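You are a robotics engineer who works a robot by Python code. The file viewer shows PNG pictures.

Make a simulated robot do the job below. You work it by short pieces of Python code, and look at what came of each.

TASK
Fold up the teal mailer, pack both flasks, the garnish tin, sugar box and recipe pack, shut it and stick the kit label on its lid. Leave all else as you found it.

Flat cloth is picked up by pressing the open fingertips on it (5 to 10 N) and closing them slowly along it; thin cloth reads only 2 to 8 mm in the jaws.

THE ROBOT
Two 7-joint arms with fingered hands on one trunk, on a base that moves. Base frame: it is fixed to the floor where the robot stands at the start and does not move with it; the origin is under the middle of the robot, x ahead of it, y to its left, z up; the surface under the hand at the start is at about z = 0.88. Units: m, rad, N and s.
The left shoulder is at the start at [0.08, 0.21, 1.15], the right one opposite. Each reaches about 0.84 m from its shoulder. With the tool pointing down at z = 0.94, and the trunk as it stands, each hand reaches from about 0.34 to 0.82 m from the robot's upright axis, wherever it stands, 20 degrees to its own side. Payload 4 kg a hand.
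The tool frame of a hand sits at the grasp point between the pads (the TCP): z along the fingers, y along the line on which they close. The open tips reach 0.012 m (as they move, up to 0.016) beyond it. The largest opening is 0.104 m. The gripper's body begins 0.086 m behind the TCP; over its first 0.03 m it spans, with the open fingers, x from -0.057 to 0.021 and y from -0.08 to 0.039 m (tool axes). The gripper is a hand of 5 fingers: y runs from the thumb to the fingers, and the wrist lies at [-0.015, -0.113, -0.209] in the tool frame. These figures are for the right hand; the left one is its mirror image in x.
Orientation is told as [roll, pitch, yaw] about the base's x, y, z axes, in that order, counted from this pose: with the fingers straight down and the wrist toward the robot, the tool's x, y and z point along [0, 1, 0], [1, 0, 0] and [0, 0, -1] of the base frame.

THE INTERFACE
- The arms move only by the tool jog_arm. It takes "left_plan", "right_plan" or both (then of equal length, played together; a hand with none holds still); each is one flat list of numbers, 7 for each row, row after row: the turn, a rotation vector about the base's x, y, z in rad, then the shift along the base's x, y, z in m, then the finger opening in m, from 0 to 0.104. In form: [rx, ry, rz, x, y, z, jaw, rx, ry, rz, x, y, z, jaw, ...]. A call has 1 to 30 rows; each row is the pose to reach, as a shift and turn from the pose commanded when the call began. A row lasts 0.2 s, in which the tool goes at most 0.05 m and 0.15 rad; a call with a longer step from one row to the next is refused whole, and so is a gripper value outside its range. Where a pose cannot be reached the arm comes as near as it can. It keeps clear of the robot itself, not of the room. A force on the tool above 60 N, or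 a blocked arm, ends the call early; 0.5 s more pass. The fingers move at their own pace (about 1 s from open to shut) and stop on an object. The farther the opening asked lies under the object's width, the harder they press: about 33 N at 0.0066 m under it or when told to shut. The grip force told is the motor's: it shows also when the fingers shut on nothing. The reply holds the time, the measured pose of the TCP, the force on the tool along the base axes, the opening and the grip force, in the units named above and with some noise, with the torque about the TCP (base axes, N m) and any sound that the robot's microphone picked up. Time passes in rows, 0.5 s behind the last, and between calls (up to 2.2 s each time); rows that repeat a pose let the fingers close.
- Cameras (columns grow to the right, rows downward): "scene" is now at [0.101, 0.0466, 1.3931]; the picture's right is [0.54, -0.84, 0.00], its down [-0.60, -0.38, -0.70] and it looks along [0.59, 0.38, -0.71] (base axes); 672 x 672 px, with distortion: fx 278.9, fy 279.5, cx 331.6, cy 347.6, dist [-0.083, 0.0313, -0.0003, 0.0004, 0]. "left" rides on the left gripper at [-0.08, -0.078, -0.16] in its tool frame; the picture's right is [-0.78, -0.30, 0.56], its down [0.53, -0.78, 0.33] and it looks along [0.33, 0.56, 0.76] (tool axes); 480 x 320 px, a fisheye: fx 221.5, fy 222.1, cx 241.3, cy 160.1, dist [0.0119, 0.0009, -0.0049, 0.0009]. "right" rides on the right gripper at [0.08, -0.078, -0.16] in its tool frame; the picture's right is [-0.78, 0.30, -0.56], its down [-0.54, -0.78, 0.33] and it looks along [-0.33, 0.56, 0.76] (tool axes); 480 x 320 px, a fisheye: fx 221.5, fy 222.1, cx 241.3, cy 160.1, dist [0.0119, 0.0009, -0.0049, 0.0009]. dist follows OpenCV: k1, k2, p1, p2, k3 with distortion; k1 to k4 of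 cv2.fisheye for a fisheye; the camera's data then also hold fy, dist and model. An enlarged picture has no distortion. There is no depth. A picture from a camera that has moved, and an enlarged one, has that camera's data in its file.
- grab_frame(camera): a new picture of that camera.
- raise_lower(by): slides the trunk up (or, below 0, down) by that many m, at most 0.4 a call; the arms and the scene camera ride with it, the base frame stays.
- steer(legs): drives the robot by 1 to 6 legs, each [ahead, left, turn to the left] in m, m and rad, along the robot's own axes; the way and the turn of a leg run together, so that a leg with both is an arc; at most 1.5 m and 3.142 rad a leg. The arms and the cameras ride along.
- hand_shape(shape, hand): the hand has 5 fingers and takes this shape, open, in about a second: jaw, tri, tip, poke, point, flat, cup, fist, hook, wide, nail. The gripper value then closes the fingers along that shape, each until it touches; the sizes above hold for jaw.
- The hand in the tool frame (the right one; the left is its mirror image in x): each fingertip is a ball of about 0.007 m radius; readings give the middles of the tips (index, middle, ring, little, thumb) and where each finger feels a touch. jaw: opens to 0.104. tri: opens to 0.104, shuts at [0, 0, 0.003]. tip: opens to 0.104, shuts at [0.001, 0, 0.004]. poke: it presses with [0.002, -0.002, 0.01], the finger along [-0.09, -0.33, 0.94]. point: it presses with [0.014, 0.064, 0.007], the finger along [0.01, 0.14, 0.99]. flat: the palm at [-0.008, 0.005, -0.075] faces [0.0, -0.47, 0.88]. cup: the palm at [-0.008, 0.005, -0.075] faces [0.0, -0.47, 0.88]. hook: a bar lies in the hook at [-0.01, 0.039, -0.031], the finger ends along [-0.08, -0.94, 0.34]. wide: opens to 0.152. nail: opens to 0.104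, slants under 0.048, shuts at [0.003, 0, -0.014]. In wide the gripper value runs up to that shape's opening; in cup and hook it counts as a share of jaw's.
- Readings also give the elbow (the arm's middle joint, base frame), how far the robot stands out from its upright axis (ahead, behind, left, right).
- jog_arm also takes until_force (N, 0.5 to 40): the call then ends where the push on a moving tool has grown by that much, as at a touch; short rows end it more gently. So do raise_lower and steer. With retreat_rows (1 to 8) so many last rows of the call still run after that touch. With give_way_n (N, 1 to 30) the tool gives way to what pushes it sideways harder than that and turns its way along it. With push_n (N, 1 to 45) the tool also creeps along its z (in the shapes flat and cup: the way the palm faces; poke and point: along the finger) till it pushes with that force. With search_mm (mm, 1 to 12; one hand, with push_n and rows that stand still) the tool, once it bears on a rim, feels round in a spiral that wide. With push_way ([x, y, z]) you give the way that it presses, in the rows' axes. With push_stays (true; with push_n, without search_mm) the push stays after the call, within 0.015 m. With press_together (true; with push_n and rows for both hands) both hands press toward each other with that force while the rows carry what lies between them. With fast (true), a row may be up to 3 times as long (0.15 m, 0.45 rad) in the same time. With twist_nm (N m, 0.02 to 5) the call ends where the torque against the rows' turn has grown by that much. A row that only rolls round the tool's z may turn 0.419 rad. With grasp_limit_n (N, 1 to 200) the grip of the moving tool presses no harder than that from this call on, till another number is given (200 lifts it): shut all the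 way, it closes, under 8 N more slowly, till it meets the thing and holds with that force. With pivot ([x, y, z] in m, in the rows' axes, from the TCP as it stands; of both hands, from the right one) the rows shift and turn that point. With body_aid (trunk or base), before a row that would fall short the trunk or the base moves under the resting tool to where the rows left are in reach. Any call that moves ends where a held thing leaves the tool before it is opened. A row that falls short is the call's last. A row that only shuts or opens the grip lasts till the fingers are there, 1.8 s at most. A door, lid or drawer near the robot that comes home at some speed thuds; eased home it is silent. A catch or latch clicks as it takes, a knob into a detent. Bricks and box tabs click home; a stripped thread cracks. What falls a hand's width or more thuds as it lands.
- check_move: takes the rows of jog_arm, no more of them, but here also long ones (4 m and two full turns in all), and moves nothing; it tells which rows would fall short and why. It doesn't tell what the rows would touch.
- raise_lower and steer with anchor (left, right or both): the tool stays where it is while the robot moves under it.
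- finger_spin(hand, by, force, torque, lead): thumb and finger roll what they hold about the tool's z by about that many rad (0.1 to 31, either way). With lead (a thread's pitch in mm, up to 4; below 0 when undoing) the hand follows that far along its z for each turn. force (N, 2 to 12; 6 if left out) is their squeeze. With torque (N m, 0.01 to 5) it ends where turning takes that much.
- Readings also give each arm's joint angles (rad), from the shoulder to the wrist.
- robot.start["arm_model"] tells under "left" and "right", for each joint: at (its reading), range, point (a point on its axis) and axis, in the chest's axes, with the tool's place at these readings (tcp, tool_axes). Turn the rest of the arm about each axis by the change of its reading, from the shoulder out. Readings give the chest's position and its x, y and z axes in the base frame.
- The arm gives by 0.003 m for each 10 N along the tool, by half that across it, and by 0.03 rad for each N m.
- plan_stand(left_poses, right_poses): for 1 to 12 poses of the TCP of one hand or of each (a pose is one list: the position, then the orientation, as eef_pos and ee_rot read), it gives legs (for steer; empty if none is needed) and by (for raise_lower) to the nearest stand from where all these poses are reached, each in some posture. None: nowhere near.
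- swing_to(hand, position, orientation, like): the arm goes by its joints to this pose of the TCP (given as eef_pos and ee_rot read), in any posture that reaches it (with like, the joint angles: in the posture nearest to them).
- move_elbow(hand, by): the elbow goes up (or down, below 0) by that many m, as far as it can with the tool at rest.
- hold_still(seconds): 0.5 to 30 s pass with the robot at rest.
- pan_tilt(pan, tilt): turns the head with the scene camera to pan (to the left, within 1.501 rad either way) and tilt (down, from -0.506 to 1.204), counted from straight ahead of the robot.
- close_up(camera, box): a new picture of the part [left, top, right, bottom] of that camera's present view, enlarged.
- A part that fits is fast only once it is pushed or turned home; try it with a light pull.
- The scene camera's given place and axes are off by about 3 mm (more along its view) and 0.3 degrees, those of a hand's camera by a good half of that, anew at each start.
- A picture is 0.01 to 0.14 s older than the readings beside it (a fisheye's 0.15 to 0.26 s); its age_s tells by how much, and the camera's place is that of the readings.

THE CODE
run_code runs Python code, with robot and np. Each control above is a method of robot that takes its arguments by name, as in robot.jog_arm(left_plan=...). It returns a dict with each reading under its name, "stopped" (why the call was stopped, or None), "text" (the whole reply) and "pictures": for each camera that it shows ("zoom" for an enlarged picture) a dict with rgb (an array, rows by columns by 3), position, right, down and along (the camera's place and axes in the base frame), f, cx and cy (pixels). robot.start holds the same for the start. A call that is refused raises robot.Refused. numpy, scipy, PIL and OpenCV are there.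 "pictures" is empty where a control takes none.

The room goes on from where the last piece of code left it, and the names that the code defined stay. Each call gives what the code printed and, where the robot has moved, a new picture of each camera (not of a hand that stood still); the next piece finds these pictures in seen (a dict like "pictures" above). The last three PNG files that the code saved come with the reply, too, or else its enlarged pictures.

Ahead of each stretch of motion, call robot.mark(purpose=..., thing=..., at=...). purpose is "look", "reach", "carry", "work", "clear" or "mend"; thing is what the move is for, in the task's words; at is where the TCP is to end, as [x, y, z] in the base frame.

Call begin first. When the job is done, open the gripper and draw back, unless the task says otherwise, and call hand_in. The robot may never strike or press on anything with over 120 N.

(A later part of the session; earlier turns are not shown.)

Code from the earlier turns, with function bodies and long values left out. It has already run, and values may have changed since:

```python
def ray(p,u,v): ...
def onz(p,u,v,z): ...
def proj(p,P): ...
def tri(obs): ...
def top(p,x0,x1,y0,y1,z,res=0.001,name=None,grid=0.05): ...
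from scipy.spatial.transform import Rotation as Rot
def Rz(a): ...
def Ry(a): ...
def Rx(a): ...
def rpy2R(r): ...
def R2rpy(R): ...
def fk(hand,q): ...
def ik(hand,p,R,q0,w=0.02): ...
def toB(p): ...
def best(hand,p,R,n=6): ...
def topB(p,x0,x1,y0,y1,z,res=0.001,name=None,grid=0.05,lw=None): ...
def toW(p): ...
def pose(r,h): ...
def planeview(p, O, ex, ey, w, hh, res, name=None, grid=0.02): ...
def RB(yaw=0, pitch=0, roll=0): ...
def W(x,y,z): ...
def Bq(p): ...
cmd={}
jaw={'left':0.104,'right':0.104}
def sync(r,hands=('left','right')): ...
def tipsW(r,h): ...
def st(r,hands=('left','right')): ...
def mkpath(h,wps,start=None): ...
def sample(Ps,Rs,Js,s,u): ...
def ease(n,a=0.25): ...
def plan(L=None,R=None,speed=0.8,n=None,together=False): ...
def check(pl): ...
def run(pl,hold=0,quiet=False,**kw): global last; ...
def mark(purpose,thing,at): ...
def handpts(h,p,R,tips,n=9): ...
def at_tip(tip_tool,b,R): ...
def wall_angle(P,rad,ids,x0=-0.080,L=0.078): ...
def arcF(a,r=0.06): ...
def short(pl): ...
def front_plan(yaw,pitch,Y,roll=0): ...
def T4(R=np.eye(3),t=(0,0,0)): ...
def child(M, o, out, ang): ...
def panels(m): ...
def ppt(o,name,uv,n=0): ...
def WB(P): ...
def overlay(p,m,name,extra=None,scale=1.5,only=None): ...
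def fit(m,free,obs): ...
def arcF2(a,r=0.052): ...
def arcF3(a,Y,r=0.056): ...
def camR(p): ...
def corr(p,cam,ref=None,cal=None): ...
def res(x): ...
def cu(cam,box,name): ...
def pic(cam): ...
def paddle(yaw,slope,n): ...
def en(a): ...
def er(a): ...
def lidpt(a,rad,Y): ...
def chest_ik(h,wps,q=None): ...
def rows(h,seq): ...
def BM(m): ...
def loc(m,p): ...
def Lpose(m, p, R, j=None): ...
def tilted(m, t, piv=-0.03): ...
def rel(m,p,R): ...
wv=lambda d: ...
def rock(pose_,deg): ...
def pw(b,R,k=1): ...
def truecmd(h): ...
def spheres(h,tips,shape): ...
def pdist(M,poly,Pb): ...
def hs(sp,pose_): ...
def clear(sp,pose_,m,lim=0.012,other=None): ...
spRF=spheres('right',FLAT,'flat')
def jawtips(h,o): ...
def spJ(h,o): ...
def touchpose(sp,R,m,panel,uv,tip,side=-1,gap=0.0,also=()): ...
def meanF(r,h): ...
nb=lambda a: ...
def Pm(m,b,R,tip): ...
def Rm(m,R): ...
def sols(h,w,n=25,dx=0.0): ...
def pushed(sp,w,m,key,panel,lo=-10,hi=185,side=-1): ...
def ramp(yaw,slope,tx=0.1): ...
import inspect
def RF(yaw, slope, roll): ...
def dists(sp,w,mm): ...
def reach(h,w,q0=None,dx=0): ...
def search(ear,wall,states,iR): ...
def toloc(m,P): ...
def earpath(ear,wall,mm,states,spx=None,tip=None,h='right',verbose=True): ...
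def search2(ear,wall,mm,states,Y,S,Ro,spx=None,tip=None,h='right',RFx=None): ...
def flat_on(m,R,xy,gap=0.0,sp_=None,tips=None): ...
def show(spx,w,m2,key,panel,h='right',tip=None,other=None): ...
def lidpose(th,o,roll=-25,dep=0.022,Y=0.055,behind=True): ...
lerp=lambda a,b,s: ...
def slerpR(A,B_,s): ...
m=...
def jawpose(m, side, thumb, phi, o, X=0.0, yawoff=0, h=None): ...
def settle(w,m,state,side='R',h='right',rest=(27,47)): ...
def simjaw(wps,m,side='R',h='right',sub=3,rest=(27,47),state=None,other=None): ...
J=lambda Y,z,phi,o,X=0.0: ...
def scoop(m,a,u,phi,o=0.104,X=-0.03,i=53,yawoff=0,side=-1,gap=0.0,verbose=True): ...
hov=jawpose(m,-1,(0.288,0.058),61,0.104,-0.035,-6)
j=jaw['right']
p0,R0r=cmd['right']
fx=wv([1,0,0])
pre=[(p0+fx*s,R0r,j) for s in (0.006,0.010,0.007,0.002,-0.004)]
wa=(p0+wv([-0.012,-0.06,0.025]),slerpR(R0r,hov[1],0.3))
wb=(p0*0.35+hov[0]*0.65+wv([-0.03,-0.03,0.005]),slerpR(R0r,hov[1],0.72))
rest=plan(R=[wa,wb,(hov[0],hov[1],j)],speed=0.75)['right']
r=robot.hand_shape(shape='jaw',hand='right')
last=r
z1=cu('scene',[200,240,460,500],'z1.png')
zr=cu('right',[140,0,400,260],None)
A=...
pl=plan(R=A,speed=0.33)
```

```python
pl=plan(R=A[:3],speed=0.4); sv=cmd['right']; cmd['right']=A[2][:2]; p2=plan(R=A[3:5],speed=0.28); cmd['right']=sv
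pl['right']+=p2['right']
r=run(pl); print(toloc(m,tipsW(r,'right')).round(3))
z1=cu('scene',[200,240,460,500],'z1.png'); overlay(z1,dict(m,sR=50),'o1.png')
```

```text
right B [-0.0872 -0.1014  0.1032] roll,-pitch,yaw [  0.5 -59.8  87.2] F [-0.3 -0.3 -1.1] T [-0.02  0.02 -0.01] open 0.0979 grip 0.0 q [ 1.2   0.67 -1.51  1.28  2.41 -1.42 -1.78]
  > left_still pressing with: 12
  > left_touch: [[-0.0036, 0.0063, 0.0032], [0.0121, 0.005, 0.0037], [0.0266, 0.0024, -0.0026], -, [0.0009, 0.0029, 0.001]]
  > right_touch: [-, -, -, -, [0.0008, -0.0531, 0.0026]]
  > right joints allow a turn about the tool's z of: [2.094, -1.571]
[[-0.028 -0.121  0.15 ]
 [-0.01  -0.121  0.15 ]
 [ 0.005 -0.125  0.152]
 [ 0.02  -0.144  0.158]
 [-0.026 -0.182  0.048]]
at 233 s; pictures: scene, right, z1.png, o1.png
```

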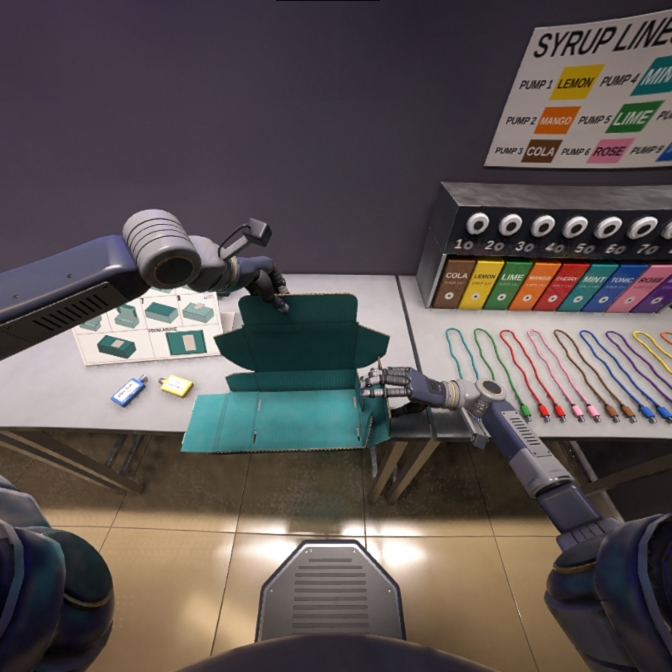

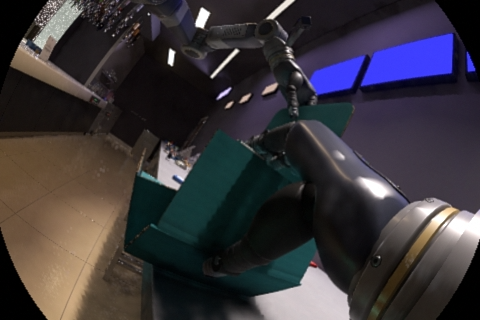

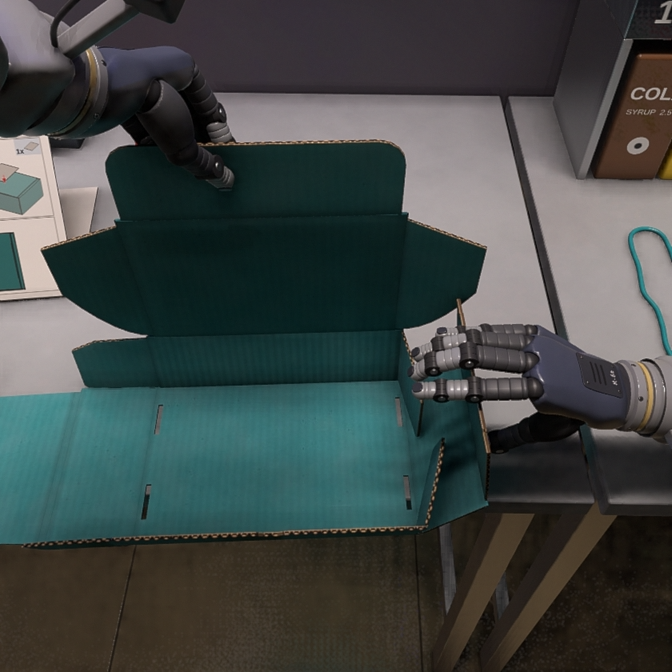

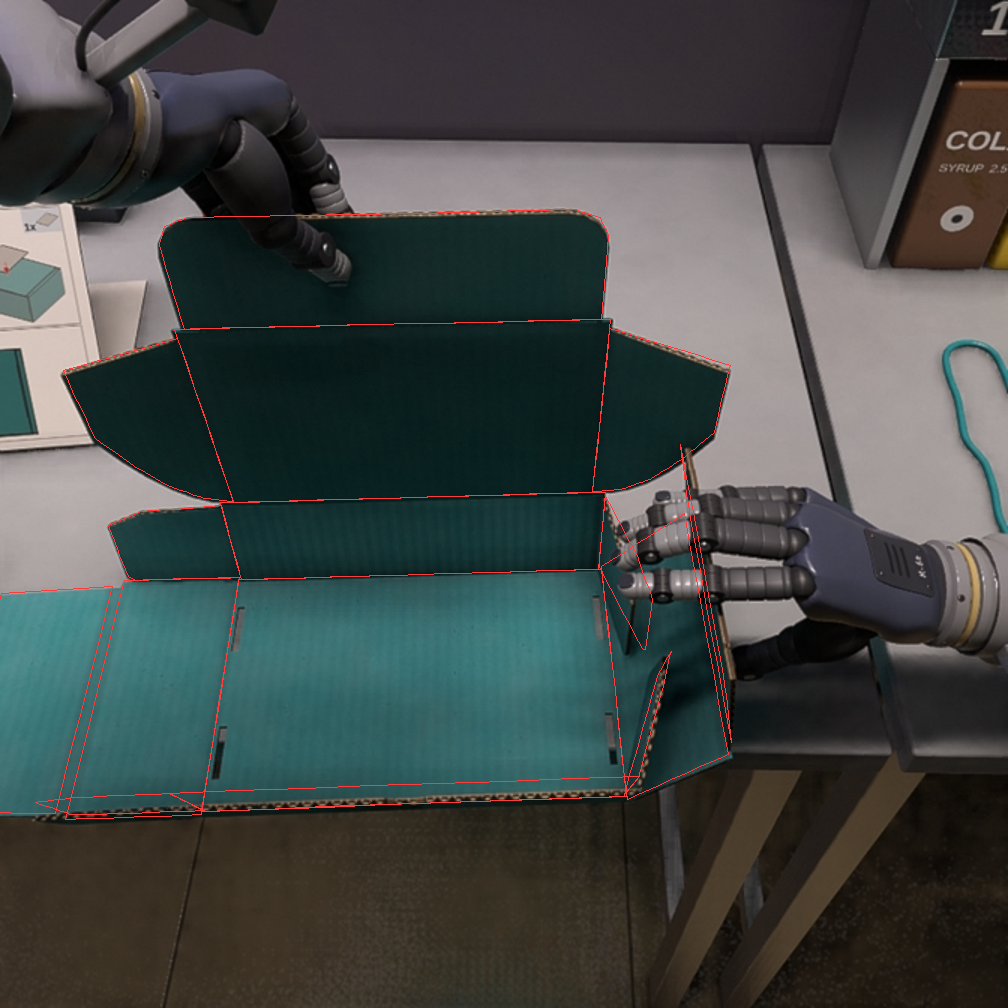

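```python
m.update(f=66,eBR=88,eFR=80)
def rollpose(m,i,s,zt,X=-0.004,a=90,side=-1,sq=0.0,verbose=False):
    # thumb on the outer wall at height zt, fingertips on the inner panel at distance s from the spine
    ar=np.radians(a); U=np.array([np.cos(ar),np.sin(ar)]); Nn=np.array([-np.sin(ar),np.cos(ar)])   # (|Y|,z): along the wall, inward normal
    d=lambda g:U*np.cos(np.radians(g))+Nn*np.sin(np.radians(g))
    H=np.array([0.1275,0])+0.080*U+0.007*d(i/2); Fp=H+s*d(i)-0.010*d(i+90)
    T=np.array([0.1275,0])+zt*U-0.010*Nn; v=Fp-T
    phi=np.degrees(np.arctan2(v[1],-v[0])); o=max(np.hypot(*v)-0.015-sq,0)
    if verbose: print('i',i,'finger',Fp.round(3),'phi %.0f o %.3f'%(phi,o))
    return jawpose(m,side,T,phi,min(o,0.104),X)
B=[rollpose(m,i,s,zt,verbose=True) for i,s,zt in ((52,0.062,0.064),(70,0.058,0.064),(88,0.054,0.063),(105,0.05,0.06),(125,0.047,0.057),(148,0.043,0.053),(168,0.04,0.048))]
simjaw([A[4]]+A[5:]+B,dict(m,f=80),rest=(21,52),state=[50,52])
pl=plan(R=A[5:]+B[:2],speed=0.4); print(short(pl),[round(w[2],3) for w in pl['right']])
```

```text
i 52 finger [0.082 0.132] phi 51 o 0.073
i 70 finger [0.072 0.115] phi 38 o 0.068
i 88 finger [0.069 0.097] phi 26 o 0.061
i 105 finger [0.071 0.081] phi 18 o 0.055
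i 125 finger [0.077 0.064] phi 7 o 0.046
i 148 finger [0.09  0.051] phi -3 o 0.033
i 168 finger [0.102 0.044] phi -7 o 0.020
[70. 52.] s thT -0 u=0.067 n=-0.008; i idx 9 u=0.091 n=-0.009; | eFR:thT 11 | wrist [-0.08 -0.31  0.13] True
[88. 52.] s thT -0 u=0.063 n=-0.008; | eFR:thT 6 eBR:thT 10 | wrist [-0.06 -0.29  0.15] True
[90. 54.] s thT -0 u=0.064 n=-0.008; i midT 0 u=0.062 n=-0.009; | eFR:thT 6 eBR:thT 10 | wrist [-0.06 -0.29  0.15] True
[90. 72.] s thT -0 u=0.064 n=-0.008; i midT 1 u=0.058 n=-0.009; | eFR:thT 6 eBR:thT 10 | wrist [-0.06 -0.27  0.19] True
[90. 90.] s thT -0 u=0.063 n=-0.008; i midT 0 u=0.054 n=-0.009; | eFR:thT 6 eBR:thT 10 | wrist [-0.06 -0.25  0.22] True
[ 90. 106.] s thT -0 u=0.060 n=-0.008; i midT 0 u=0.051 n=-0.009; | eFR:thT 6 eBR:thT 10 | wrist [-0.06 -0.22  0.24] True
[ 90. 126.] s thT -0 u=0.057 n=-0.008; i midT -0 u=0.048 n=-0.008; | eFR:thT 5 eBR:thT 9 | wrist [-0.07 -0.19  0.26] True
[ 91. 149.] s th -0 u=0.076 n=-0.010; i midT -0 u=0.043 n=-0.008; | eFR:thT 6 eBR:thT 10 | wrist [-0.07 -0.16  0.27] True
[ 91. 170.] s th -0 u=0.079 n=-0.011; i midT -0 u=0.040 n=-0.008; | eFR:thT 6 eBR:thT 10 | wrist [-0.07 -0.15  0.27] True
12 rows: every row is in reach [np.float64(0.104), np.float64(0.104), np.float64(0.104), np.float64(0.101), np.float64(0.092), np.float64(0.083), np.float64(0.074), np.float64(0.072), np.float64(0.071), np.float64(0.069), np.float64(0.068), np.float64(0.068)]
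at 235 s; pictures: scene, right
```

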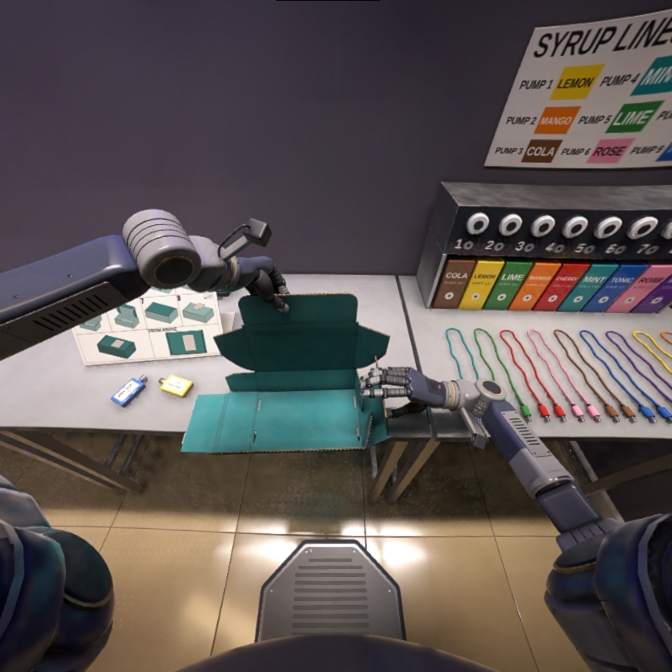

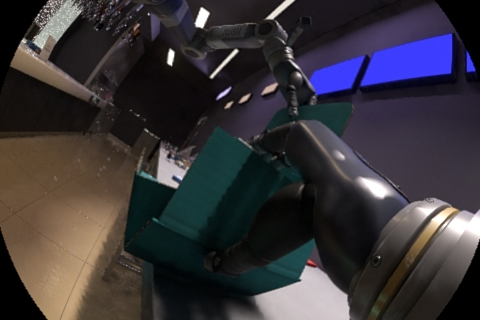

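```python
def quant(h,seq,step=0.004):
    # keep the thumb's place, but change the opening only in steps of at least 4 mm
    out=[];o=jaw[h]
    for p,R,j in seq:
        T=p+R@jawtips(h,j)[4]
        if abs(j-o)>=step: o=j
        out.append((T-R@jawtips(h,o)[4],R,float(o)))
    return out
pl=plan(R=A[5:]+B[:2],speed=0.4); pl['right']=quant('right',pl['right']); print([round(w[2],3) for w in pl['right']])
r=run(pl,hold=2); print(meanF(r,'right'),meanF(r,'left')); print(toloc(m,tipsW(r,'right')).round(3))
z1=cu('scene',[200,240,460,500],'z1.png'); overlay(z1,dict(m,sR=90,iR=70,eFR=92,eBR=92),'o1.png')
z2=cu('scene',[320,385,390,455],'z2.png')
```

```text
[0.104, 0.104, 0.104, 0.104, 0.092, 0.083, 0.074, 0.074, 0.074, 0.069, 0.069, 0.069]
right B [-0.0688 -0.0567  0.0931] roll,-pitch,yaw [ -0.1 -37.9  91.8] F [ 0.2 -2.4  1.3] T [-0.22 -0.16  0.04] open 0.0828 grip 17.9 q [ 0.98  0.9  -1.55  1.42  2.22 -1.14 -1.54]
  > left_mean force: [1.08, -0.09, 12.85]
  > left_still pressing with: 12
  > left_touch: [[-0.0047, 0.0062, 0.0032], [0.0111, 0.0053, 0.003], [0.027, 0.0038, -0.0033], -, [0.0011, 0.0035, 0.0009]]
  > right_mean force: [1.24, -3.3, -0.13]
  > right_touch: [[0.0072, 0.0403, -0.0048], [-0.0112, 0.0397, -0.0059], [-0.0304, 0.0402, -0.0044], [-0.0428, 0.0404, -0.007], [-0.0002, -0.0502, 0.0023]]
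  > right joints allow a turn about the tool's z of: [1.396, -2.094]
[-0.07 -3.52 -0.13] [ 0.97 -0.48 12.85]
[[-0.011 -0.073  0.112]
 [ 0.007 -0.074  0.111]
 [ 0.023 -0.074  0.117]
 [ 0.039 -0.084  0.125]
 [-0.004 -0.15   0.055]]
at 240 s; pictures: scene, right, z1.png, o1.png, z2.png
```

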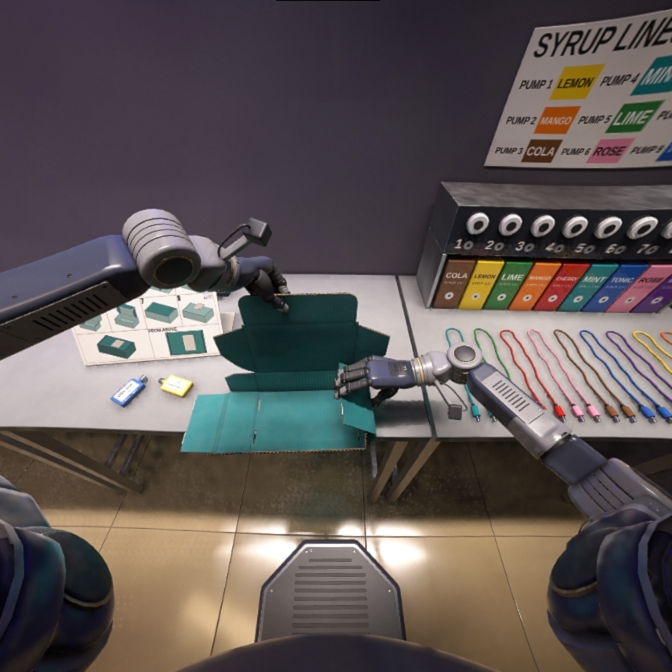

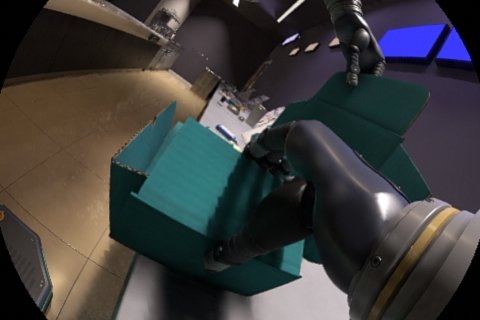

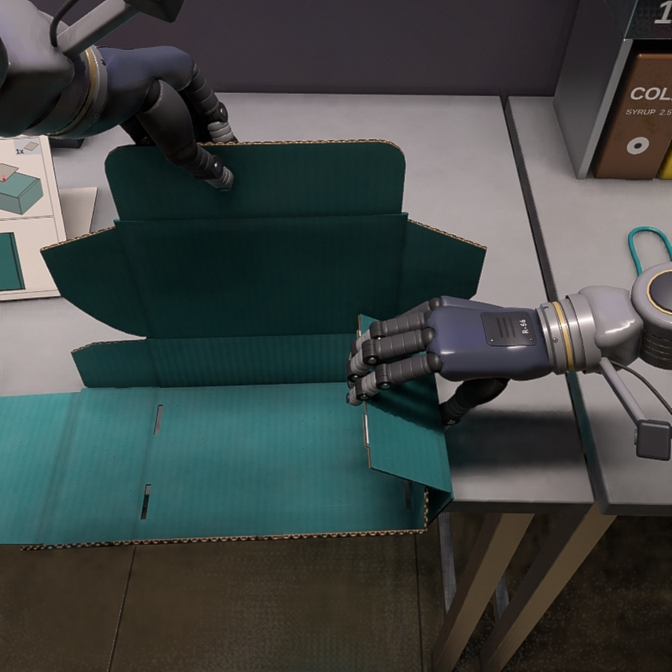

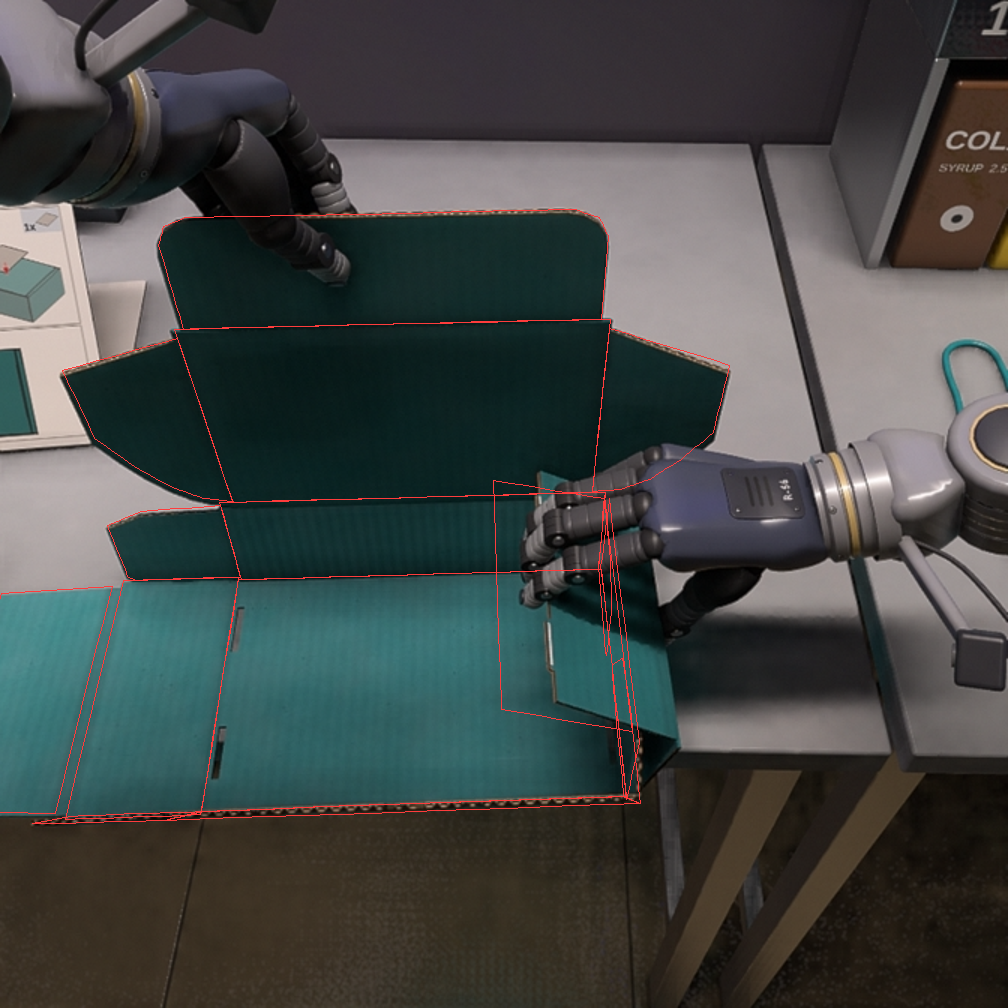

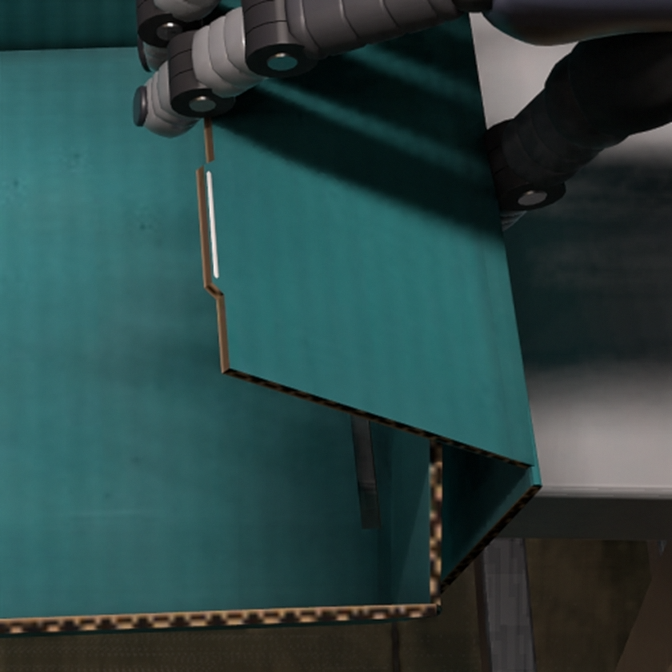

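```python
zr=cu('right',[80,70,280,270],'zr.png')
m=fit(dict(m,sR=72,iR=80,eFR=92,eBR=90),['sR','iR','f','eFR'],[(z2,'iR',2,(224,373)),(z2,'sR',2,(537,485)),(z1,'iR',1,(358,316)),(z1,'eFL',3,(20,549)),(z2,'eFR',5,(432,607))])
overlay(z2,m,'o1.png',scale=1.2); overlay(zr,m,'o2.png',scale=2)
P=panels(m); Q=np.array([ppt(P,'eFR',k) for k in (3,4,5)]); print(toloc(m,WB(Q)).round(4)); print(pdist(*P['iR'],Q))
```

```text
{'sR': 73.4282, 'iR': 79.4136, 'f': 68.7547, 'eFR': 96.8033} res [-1.3 -1.1  2.1 -8.1  1.1 -0.6  1.7 -4.2  4.8  0.6]
[[-0.0315 -0.1164  0.0836]
 [-0.0593 -0.1193  0.0867]
 [-0.1085 -0.1255  0.0708]]
(array([0.0138, 0.0097, 0.0367]), array([[ 0.028 , -0.0315,  0.0153],
       [ 0.0268, -0.0593,  0.0112],
       [ 0.014 , -0.1085,  0.0225]]))
at 240 s; pictures: zr.png, o1.png, o2.png
```

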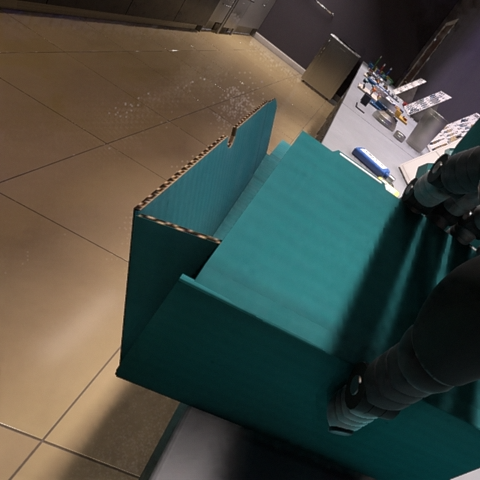

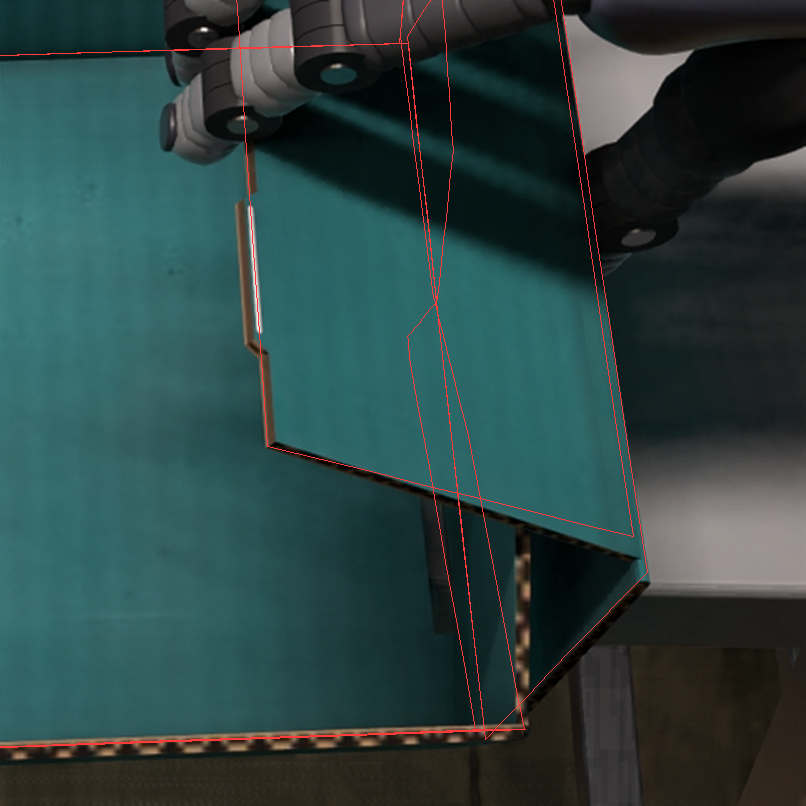

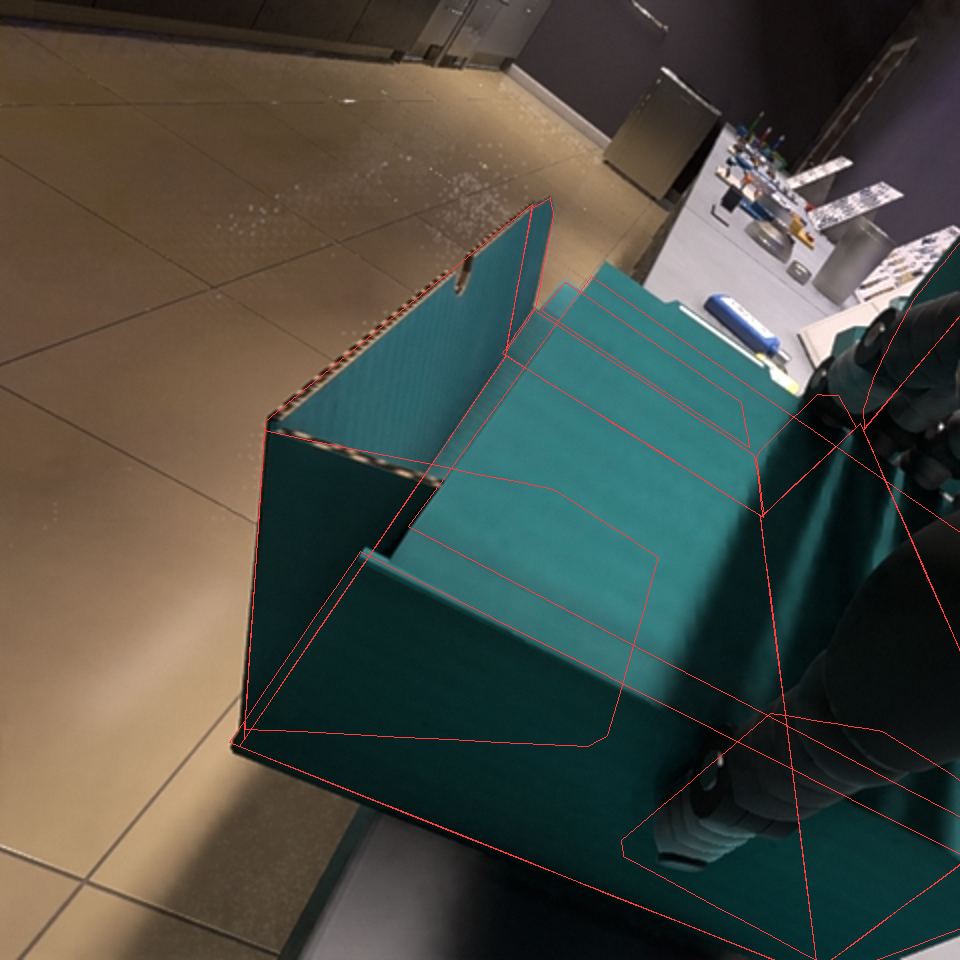

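```python
src=inspect.getsource(panels).replace("Sp=child(Sd,(0.080,0),(1,0),m['i'+nm]/2); I=child(Sp,(0.007,0),(1,0),m['i'+nm]/2)","h1=min(max(m['i'+nm],0)*1.15,90); Sp=child(Sd,(0.079,0),(1,0),h1); I=child(Sp,(0.005,0),(1,0),m['i'+nm]-h1)")
print('changed' if 'h1' in src else 'same'); exec(src); PANSRC=src
m=fit(dict(m,eFR=83),['sR','iR','f','eFR'],[(z2,'iR',2,(224,375)),(z2,'sR',2,(535,487)),(z1,'iR',1,(358,317)),(z1,'eFL',3,(20,549)),(z2,'eFR',5,(432,607)),(z2,'eFR',(0.03,-0.0743),(432,455)),(zr,'iR',2,(303,134)),(zr,'iR',0,(196,281))][:7])
overlay(z2,m,'o1.png',scale=1.2); overlay(zr,m,'o2.png',scale=2)
def rollpose(m,i,s,zt,X=-0.004,a=90,side=-1,sq=0.0,verbose=False,tin=0.0):
    ar=np.radians(a); U=np.array([np.cos(ar),np.sin(ar)]); Nn=np.array([-np.sin(ar),np.cos(ar)])
    d=lambda g:U*np.cos(np.radians(g))+Nn*np.sin(np.radians(g))
    H=np.array([0.1275,0])+0.079*U+0.005*d(min(i*1.15,90)); Fp=H+s*d(i)-0.010*d(i+90)
    T=np.array([0.1275,0])+zt*U-(0.010-tin)*Nn; v=Fp-T
    phi=np.degrees(np.arctan2(v[1],-v[0])); o=max(np.hypot(*v)-0.015-sq,0)
    if verbose: print('i',i,'finger',Fp.round(3),'phi %.0f o %.3f'%(phi,o))
    return jawpose(m,side,T,phi,min(o,0.104),X)
for i,s,zt in ((45,0.045,0.058),(60,0.047,0.058),(80,0.05,0.058),(100,0.05,0.058),(125,0.047,0.057),(148,0.043,0.053),(168,0.04,0.048)): rollpose(m,i,s,zt,verbose=True)
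```

```text
changed
{'sR': 74.1619, 'iR': 73.5365, 'f': 69.1586, 'eFR': 87.1253} res [ -0.2  -4.4  -0.3 -10.5   1.3  -2.    1.7  -4.8   4.6  -2.1  -0.1   3.1  -6.9   3.3]
i 45 finger [0.099 0.121] phi 58 o 0.059
i 60 finger [0.087 0.113] phi 47 o 0.060
i 80 finger [0.075 0.098] phi 32 o 0.059
i 100 finger [0.072 0.08 ] phi 19 o 0.055
i 125 finger [0.078 0.06 ] phi 3 o 0.044
i 148 finger [0.091 0.048] phi -6 o 0.032
i 168 finger [0.104 0.042] phi -10 o 0.019
at 240 s; pictures: o1.png, o2.png
```

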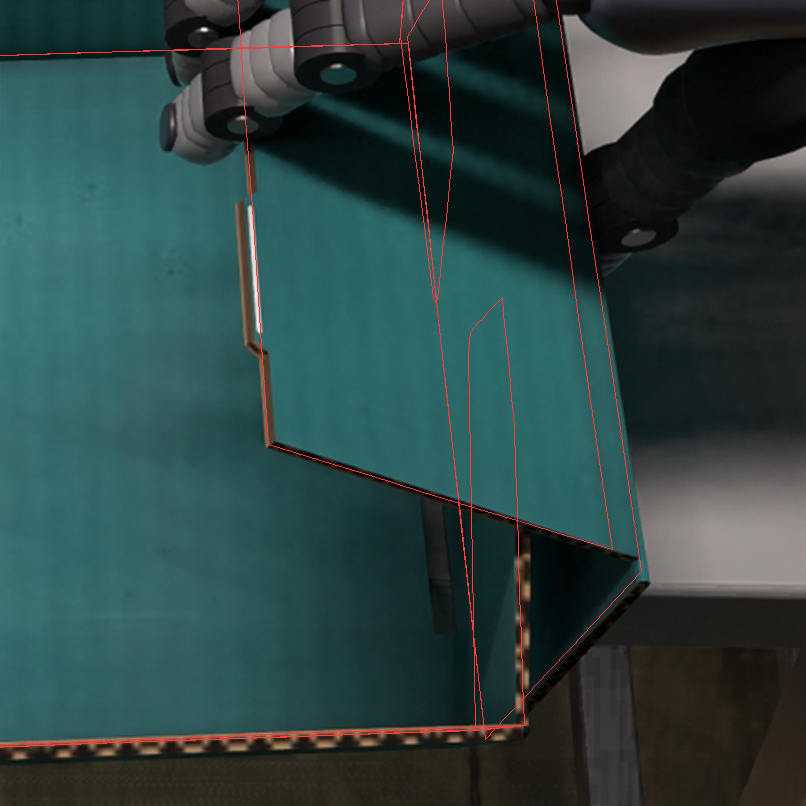

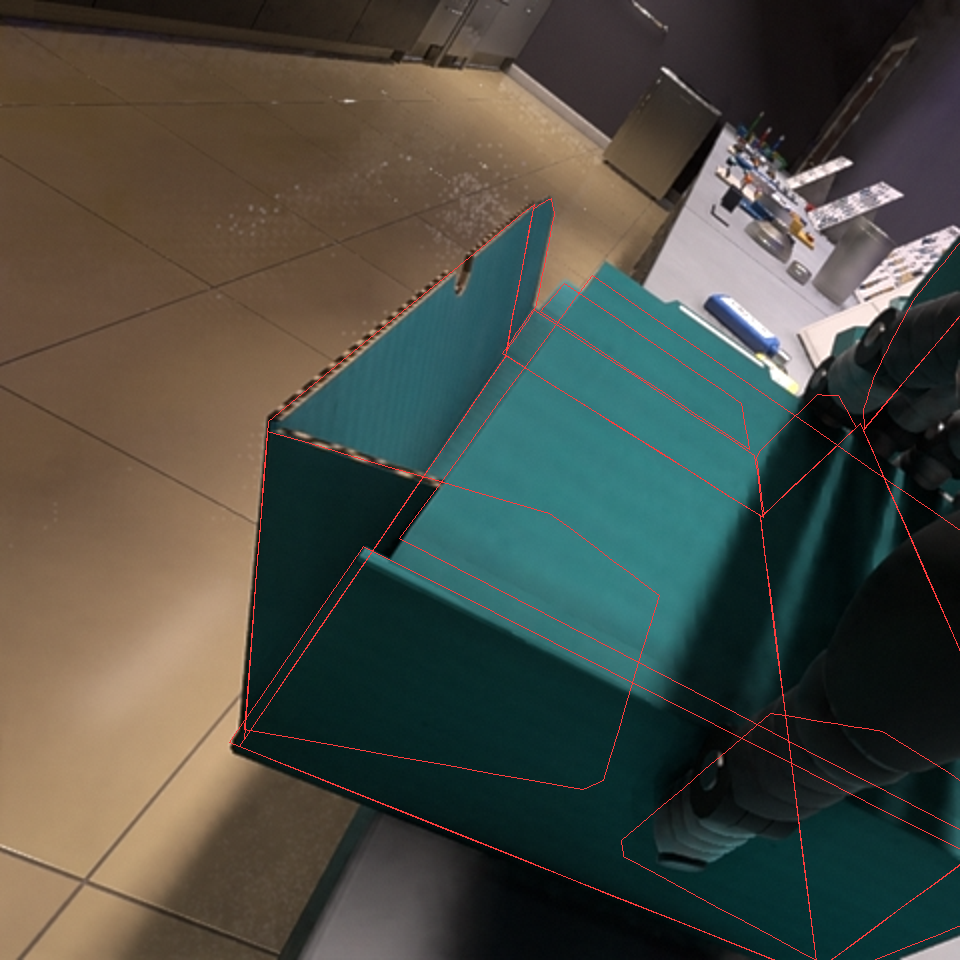

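```python
Jr=lambda Y,z,phi,o:jawpose(m,-1,(Y,z),phi,o,-0.004)
seq=[Jr(0.152,0.055,39,0.09),Jr(0.151,0.056,44,0.104),Jr(0.143,0.058,49,0.104),Jr(0.137,0.058,54,0.104),Jr(0.135,0.058,59,0.104),Jr(0.134,0.058,62,0.092),Jr(0.134,0.058,63,0.08),Jr(0.134,0.058,62,0.068),Jr(0.135,0.058,60,0.058),Jr(0.135,0.058,58,0.058)]
pl={'right':seq}; print(short(pl)); mark('mend','teal mailer',seq[-1][0])
r=run(pl,hold=2); print(meanF(r,'right'),meanF(r,'left')); print(toloc(m,tipsW(r,'right')).round(3))
z1=cu('scene',[200,240,460,500],'z1.png'); z2=cu('scene',[320,385,390,455],'z2.png'); zr=cu('right',[80,70,280,270],'zr.png')
```

```text
10 rows: every row is in reach
right B [-0.0684 -0.0681  0.0906] roll,-pitch,yaw [  0.6 -57.8  91.1] F [ 0.3 -3.1 -0.9] T [-0.09 -0.01 -0.02] open 0.0747 grip 4.9 q [ 0.98  0.7  -1.43  1.18  2.4  -1.4  -1.8 ]
  > left_mean force: [0.89, 0.21, 12.62]
  > left_still pressing with: 12
  > left_touch: [[-0.0044, 0.0066, 0.0036], [0.009, 0.0046, 0.003], [0.0265, 0.0025, -0.0028], -, [0.0014, 0.0034, 0.001]]
  > right_mean force: [1.11, -1.9, 0.26]
  > right_touch: [-, -, -, -, [-0.0002, -0.0368, 0.0081]]
  > right joints allow a turn about the tool's z of: [2.094, -1.571]
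[ 0.33 -2.18  0.26] [ 0.9  -0.13 12.62]
[[-0.01  -0.093  0.122]
 [ 0.007 -0.092  0.124]
 [ 0.024 -0.097  0.124]
 [ 0.038 -0.107  0.132]
 [-0.003 -0.139  0.051]]
at 244 s; pictures: scene, right, z1.png, z2.png, zr.png
```

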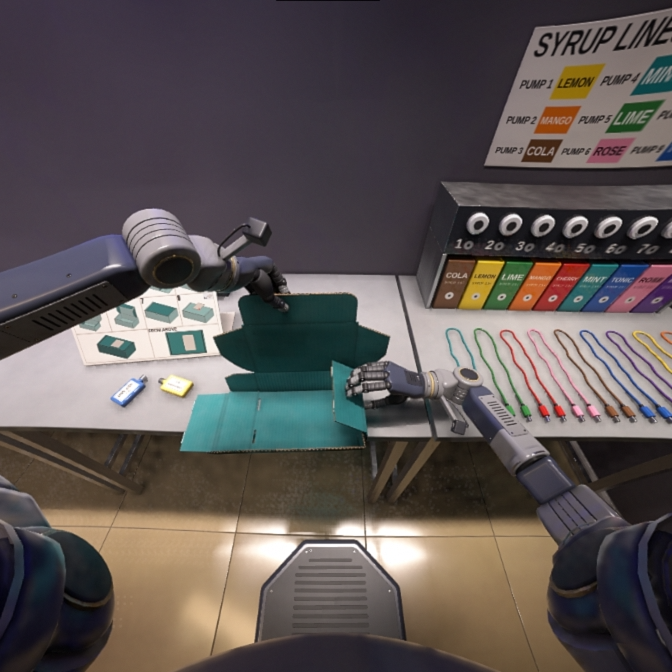

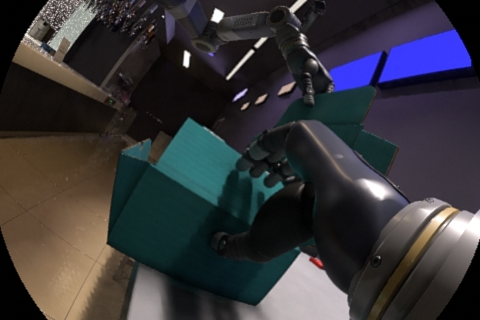

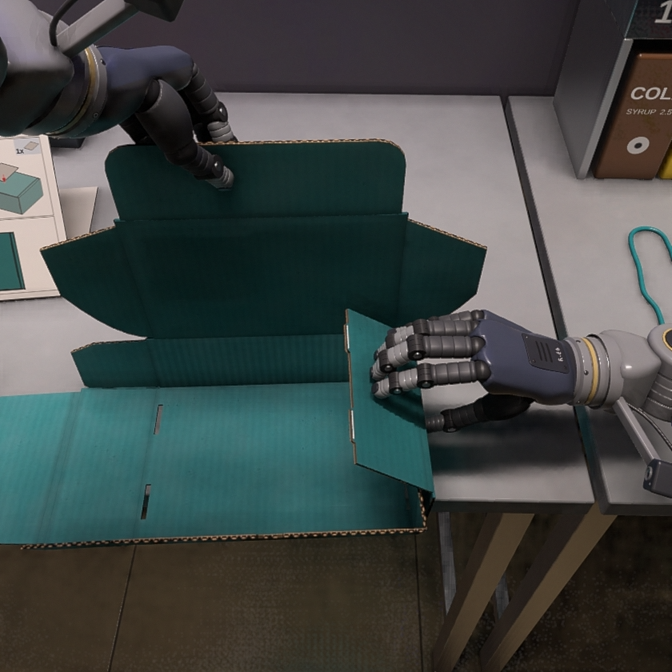

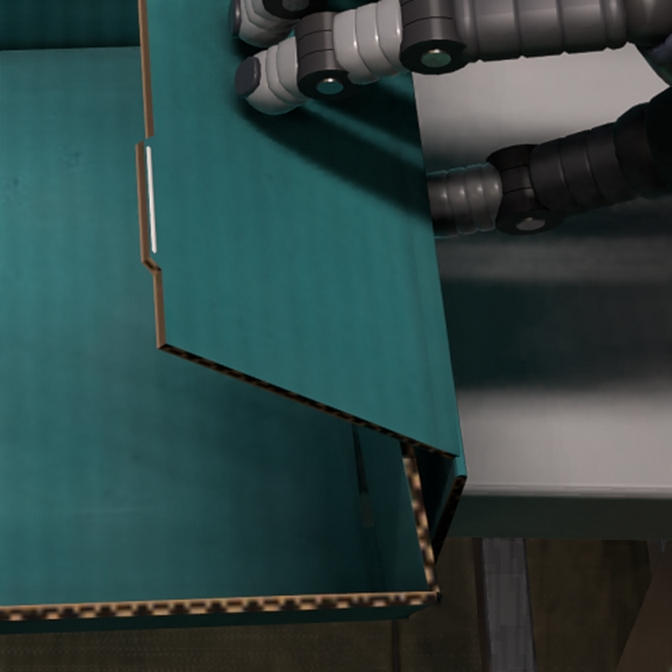

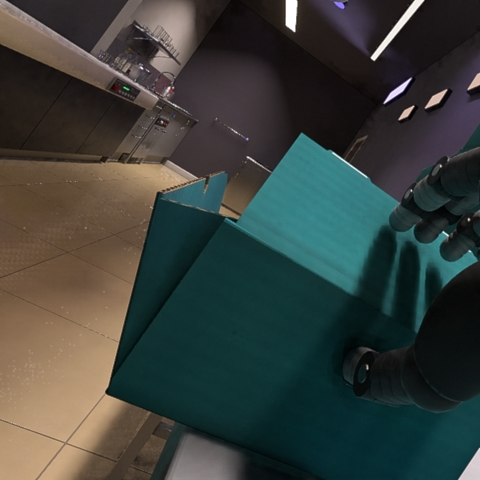

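```python
def about(pose_,P,axisB,deg,shift=(0,0,0)):
    Rr=Rot.from_rotvec(wv(BM(m)[:3,:3]@np.array(axisB,float))*np.radians(deg)).as_matrix()
    return (P+Rr@(pose_[0]-P)+wv(BM(m)[:3,:3]@np.array(shift,float)),Rr@pose_[1])
T=tipsW(last,'right')[4]
seq=[about(cmd['right'],T,(1,0,0),-a,(0,0.004*a/22,0.003*a/22))+(0.058,) for a in (5,10,14,18,22)]
print([toloc(m,w[0]+w[1]@np.array(last['right_fingertips'])[1]).round(3) for w in seq])
mark('work','teal mailer',seq[-1][0])
r=run({'right':seq},hold=1,until_force=6); print(toloc(m,tipsW(r,'right')).round(3))
z1=cu('scene',[200,240,460,500],'z1.png'); z2=cu('scene',[320,385,390,455],'z2.png'); zr=cu('right',[80,70,280,270],'zr.png')
```

```text
[array([[ 0.007, -0.083,  0.123]]), array([[ 0.007, -0.076,  0.119]]), array([[ 0.007, -0.071,  0.115]]), array([[ 0.007, -0.066,  0.111]]), array([[ 0.007, -0.061,  0.106]])]
right B [-0.0673 -0.0535  0.0845] roll,-pitch,yaw [  0.3 -36.   91.3] F [-0.2 -3.7  0.1] T [ 0.05 -0.01  0.  ] open 0.0598 grip 0.0 q [ 0.96  0.88 -1.54  1.42  2.16 -1.14 -1.5 ]
  > left_still pressing with: 12
  > left_touch: [[-0.0046, 0.0056, 0.0032], [0.0132, 0.0042, 0.0022], [0.027, 0.0043, -0.0032], -, [0.0018, 0.0014, 0.0016]]
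  > right_touch: [-, [-0.012, 0.0363, 0.0129], -, -, [-0.0002, -0.033, 0.0073]]
  > right joints allow a turn about the tool's z of: [0.873, -2.094]
  > stopped in row 6 (right hand): the force on the tool changed by as much as was asked; the commanded pose now lies on the row's line, as far along as the tool got
STOPPED stopped in row 6 (right hand): the force on the tool changed by as much as was asked; the commanded pose now lies on the row's line, as far along as the tool got
[[-0.008 -0.074  0.099]
 [ 0.009 -0.074  0.1  ]
 [ 0.026 -0.077  0.102]
 [ 0.04  -0.082  0.115]
 [-0.003 -0.135  0.057]]
at 246 s; pictures: scene, right, z1.png, z2.png, zr.png
```

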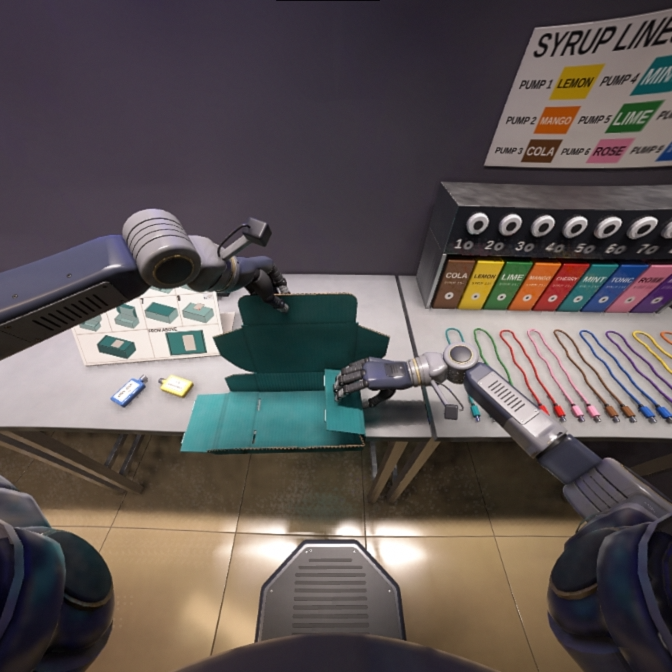

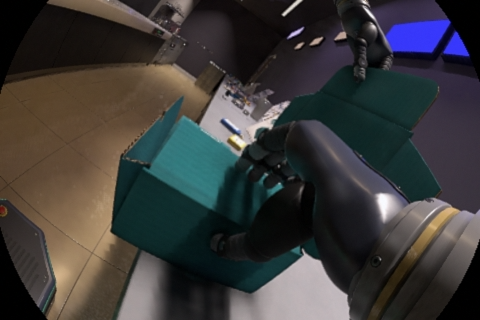

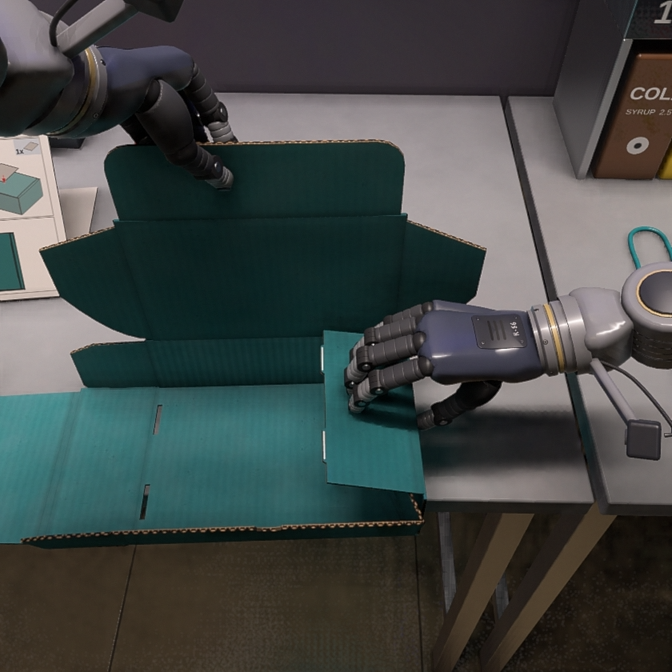

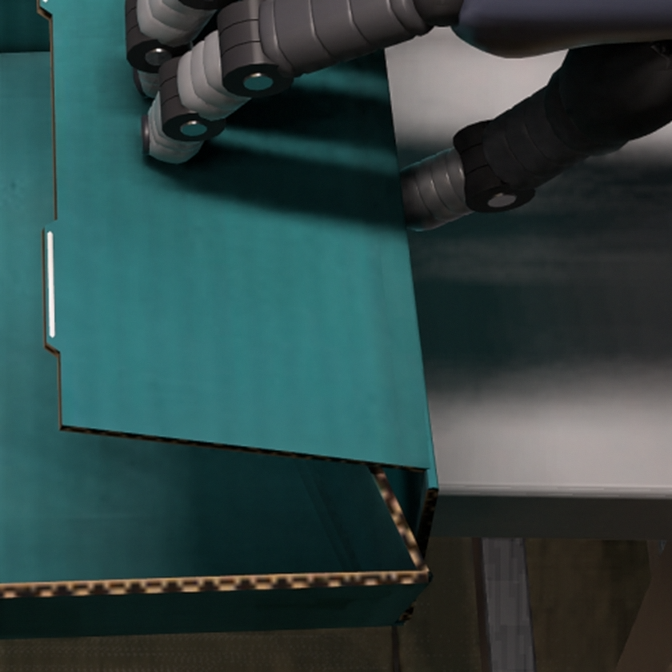

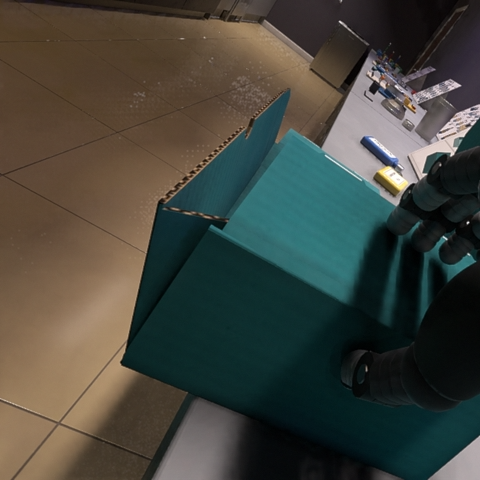

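```python
C1=[rollpose(m,i,s,zt,tin=0.002,verbose=True) for i,s,zt in ((92,0.052,0.058),(104,0.051,0.058),(116,0.049,0.058),(128,0.047,0.057))]
seq=[];prev=cmd['right']+(0.058,)
for w,o in zip(C1,(0.058,0.054,0.049,0.043)):
    T=w[0]+w[1]@jawtips('right',w[2])[4]; w2=(T-w[1]@jawtips('right',o)[4],w[1],o)
    seq+=[((prev[0]+w2[0])/2,slerpR(prev[1],w2[1],0.5),o),w2]; prev=w2
print([clear(spJ('right',w[2]),w[:2],dict(m,f=85,sR=90,iR=100,eFR=90),0.008) for w in seq[1::2]])
r=run({'right':seq},hold=2); print(meanF(r,'right'),meanF(r,'left')); print(toloc(m,tipsW(r,'right')).round(3))
z1=cu('scene',[200,240,460,500],'z1.png'); z2=cu('scene',[320,385,390,455],'z2.png'); zr=cu('right',[80,70,280,270],'zr.png')
```

```text
i 92 finger [0.07  0.087] phi 24 o 0.057
i 104 finger [0.071 0.076] phi 16 o 0.052
i 116 finger [0.074 0.067] phi 8 o 0.047
i 128 finger [0.079 0.058] phi 1 o 0.041
['eFR:thT 1 sR:thT -2 iR:midT 7', 'eFR:thT 1 sR:thT -2 iR:midT -4', 'eFR:thT 1 sR:thT -2 iR:idx -7', 'eFR:th 1 sR:th -3 iR:idx -8']
!! short right [-0.0689 -0.054   0.0631] [-0.0705 -0.0452  0.0907]
right B [-0.0705 -0.0452  0.0907] roll,-pitch,yaw [-0.6 -5.5 91.1] F [-0.3 -2.2 53.2] T [ 1.67  0.28 -0.02] open 0.0494 grip 4.8 q [ 0.74  1.29 -1.66  1.6   1.84 -0.96 -0.91]
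  > left_mean force: [0.71, -0.7, 11.64]
  > left_still pressing with: 12
  > left_touch: [[-0.0052, 0.0057, 0.0034], [0.0092, 0.0051, 0.0031], [0.0276, 0.003, -0.0014], -, [0.0007, 0.0024, 0.0009]]
  > right_mean force: [2.07, -2.3, 52.64]
  > right_touch: [[0.0098, 0.033, 0.0099], [-0.0082, 0.0303, 0.009], -, -, [-0.0003, -0.0267, 0.0063]]
  > right joints allow a turn about the tool's z of: [3.316, -2.269]
[ 1.08 -2.9  52.64] [ 0.4  -0.91 11.64]
[[-0.011 -0.065  0.089]
 [ 0.007 -0.065  0.089]
 [ 0.022 -0.07   0.09 ]
 [ 0.036 -0.069  0.102]
 [-0.006 -0.127  0.082]]
at 249 s; pictures: scene, right, left, z1.png, z2.png, zr.png
```

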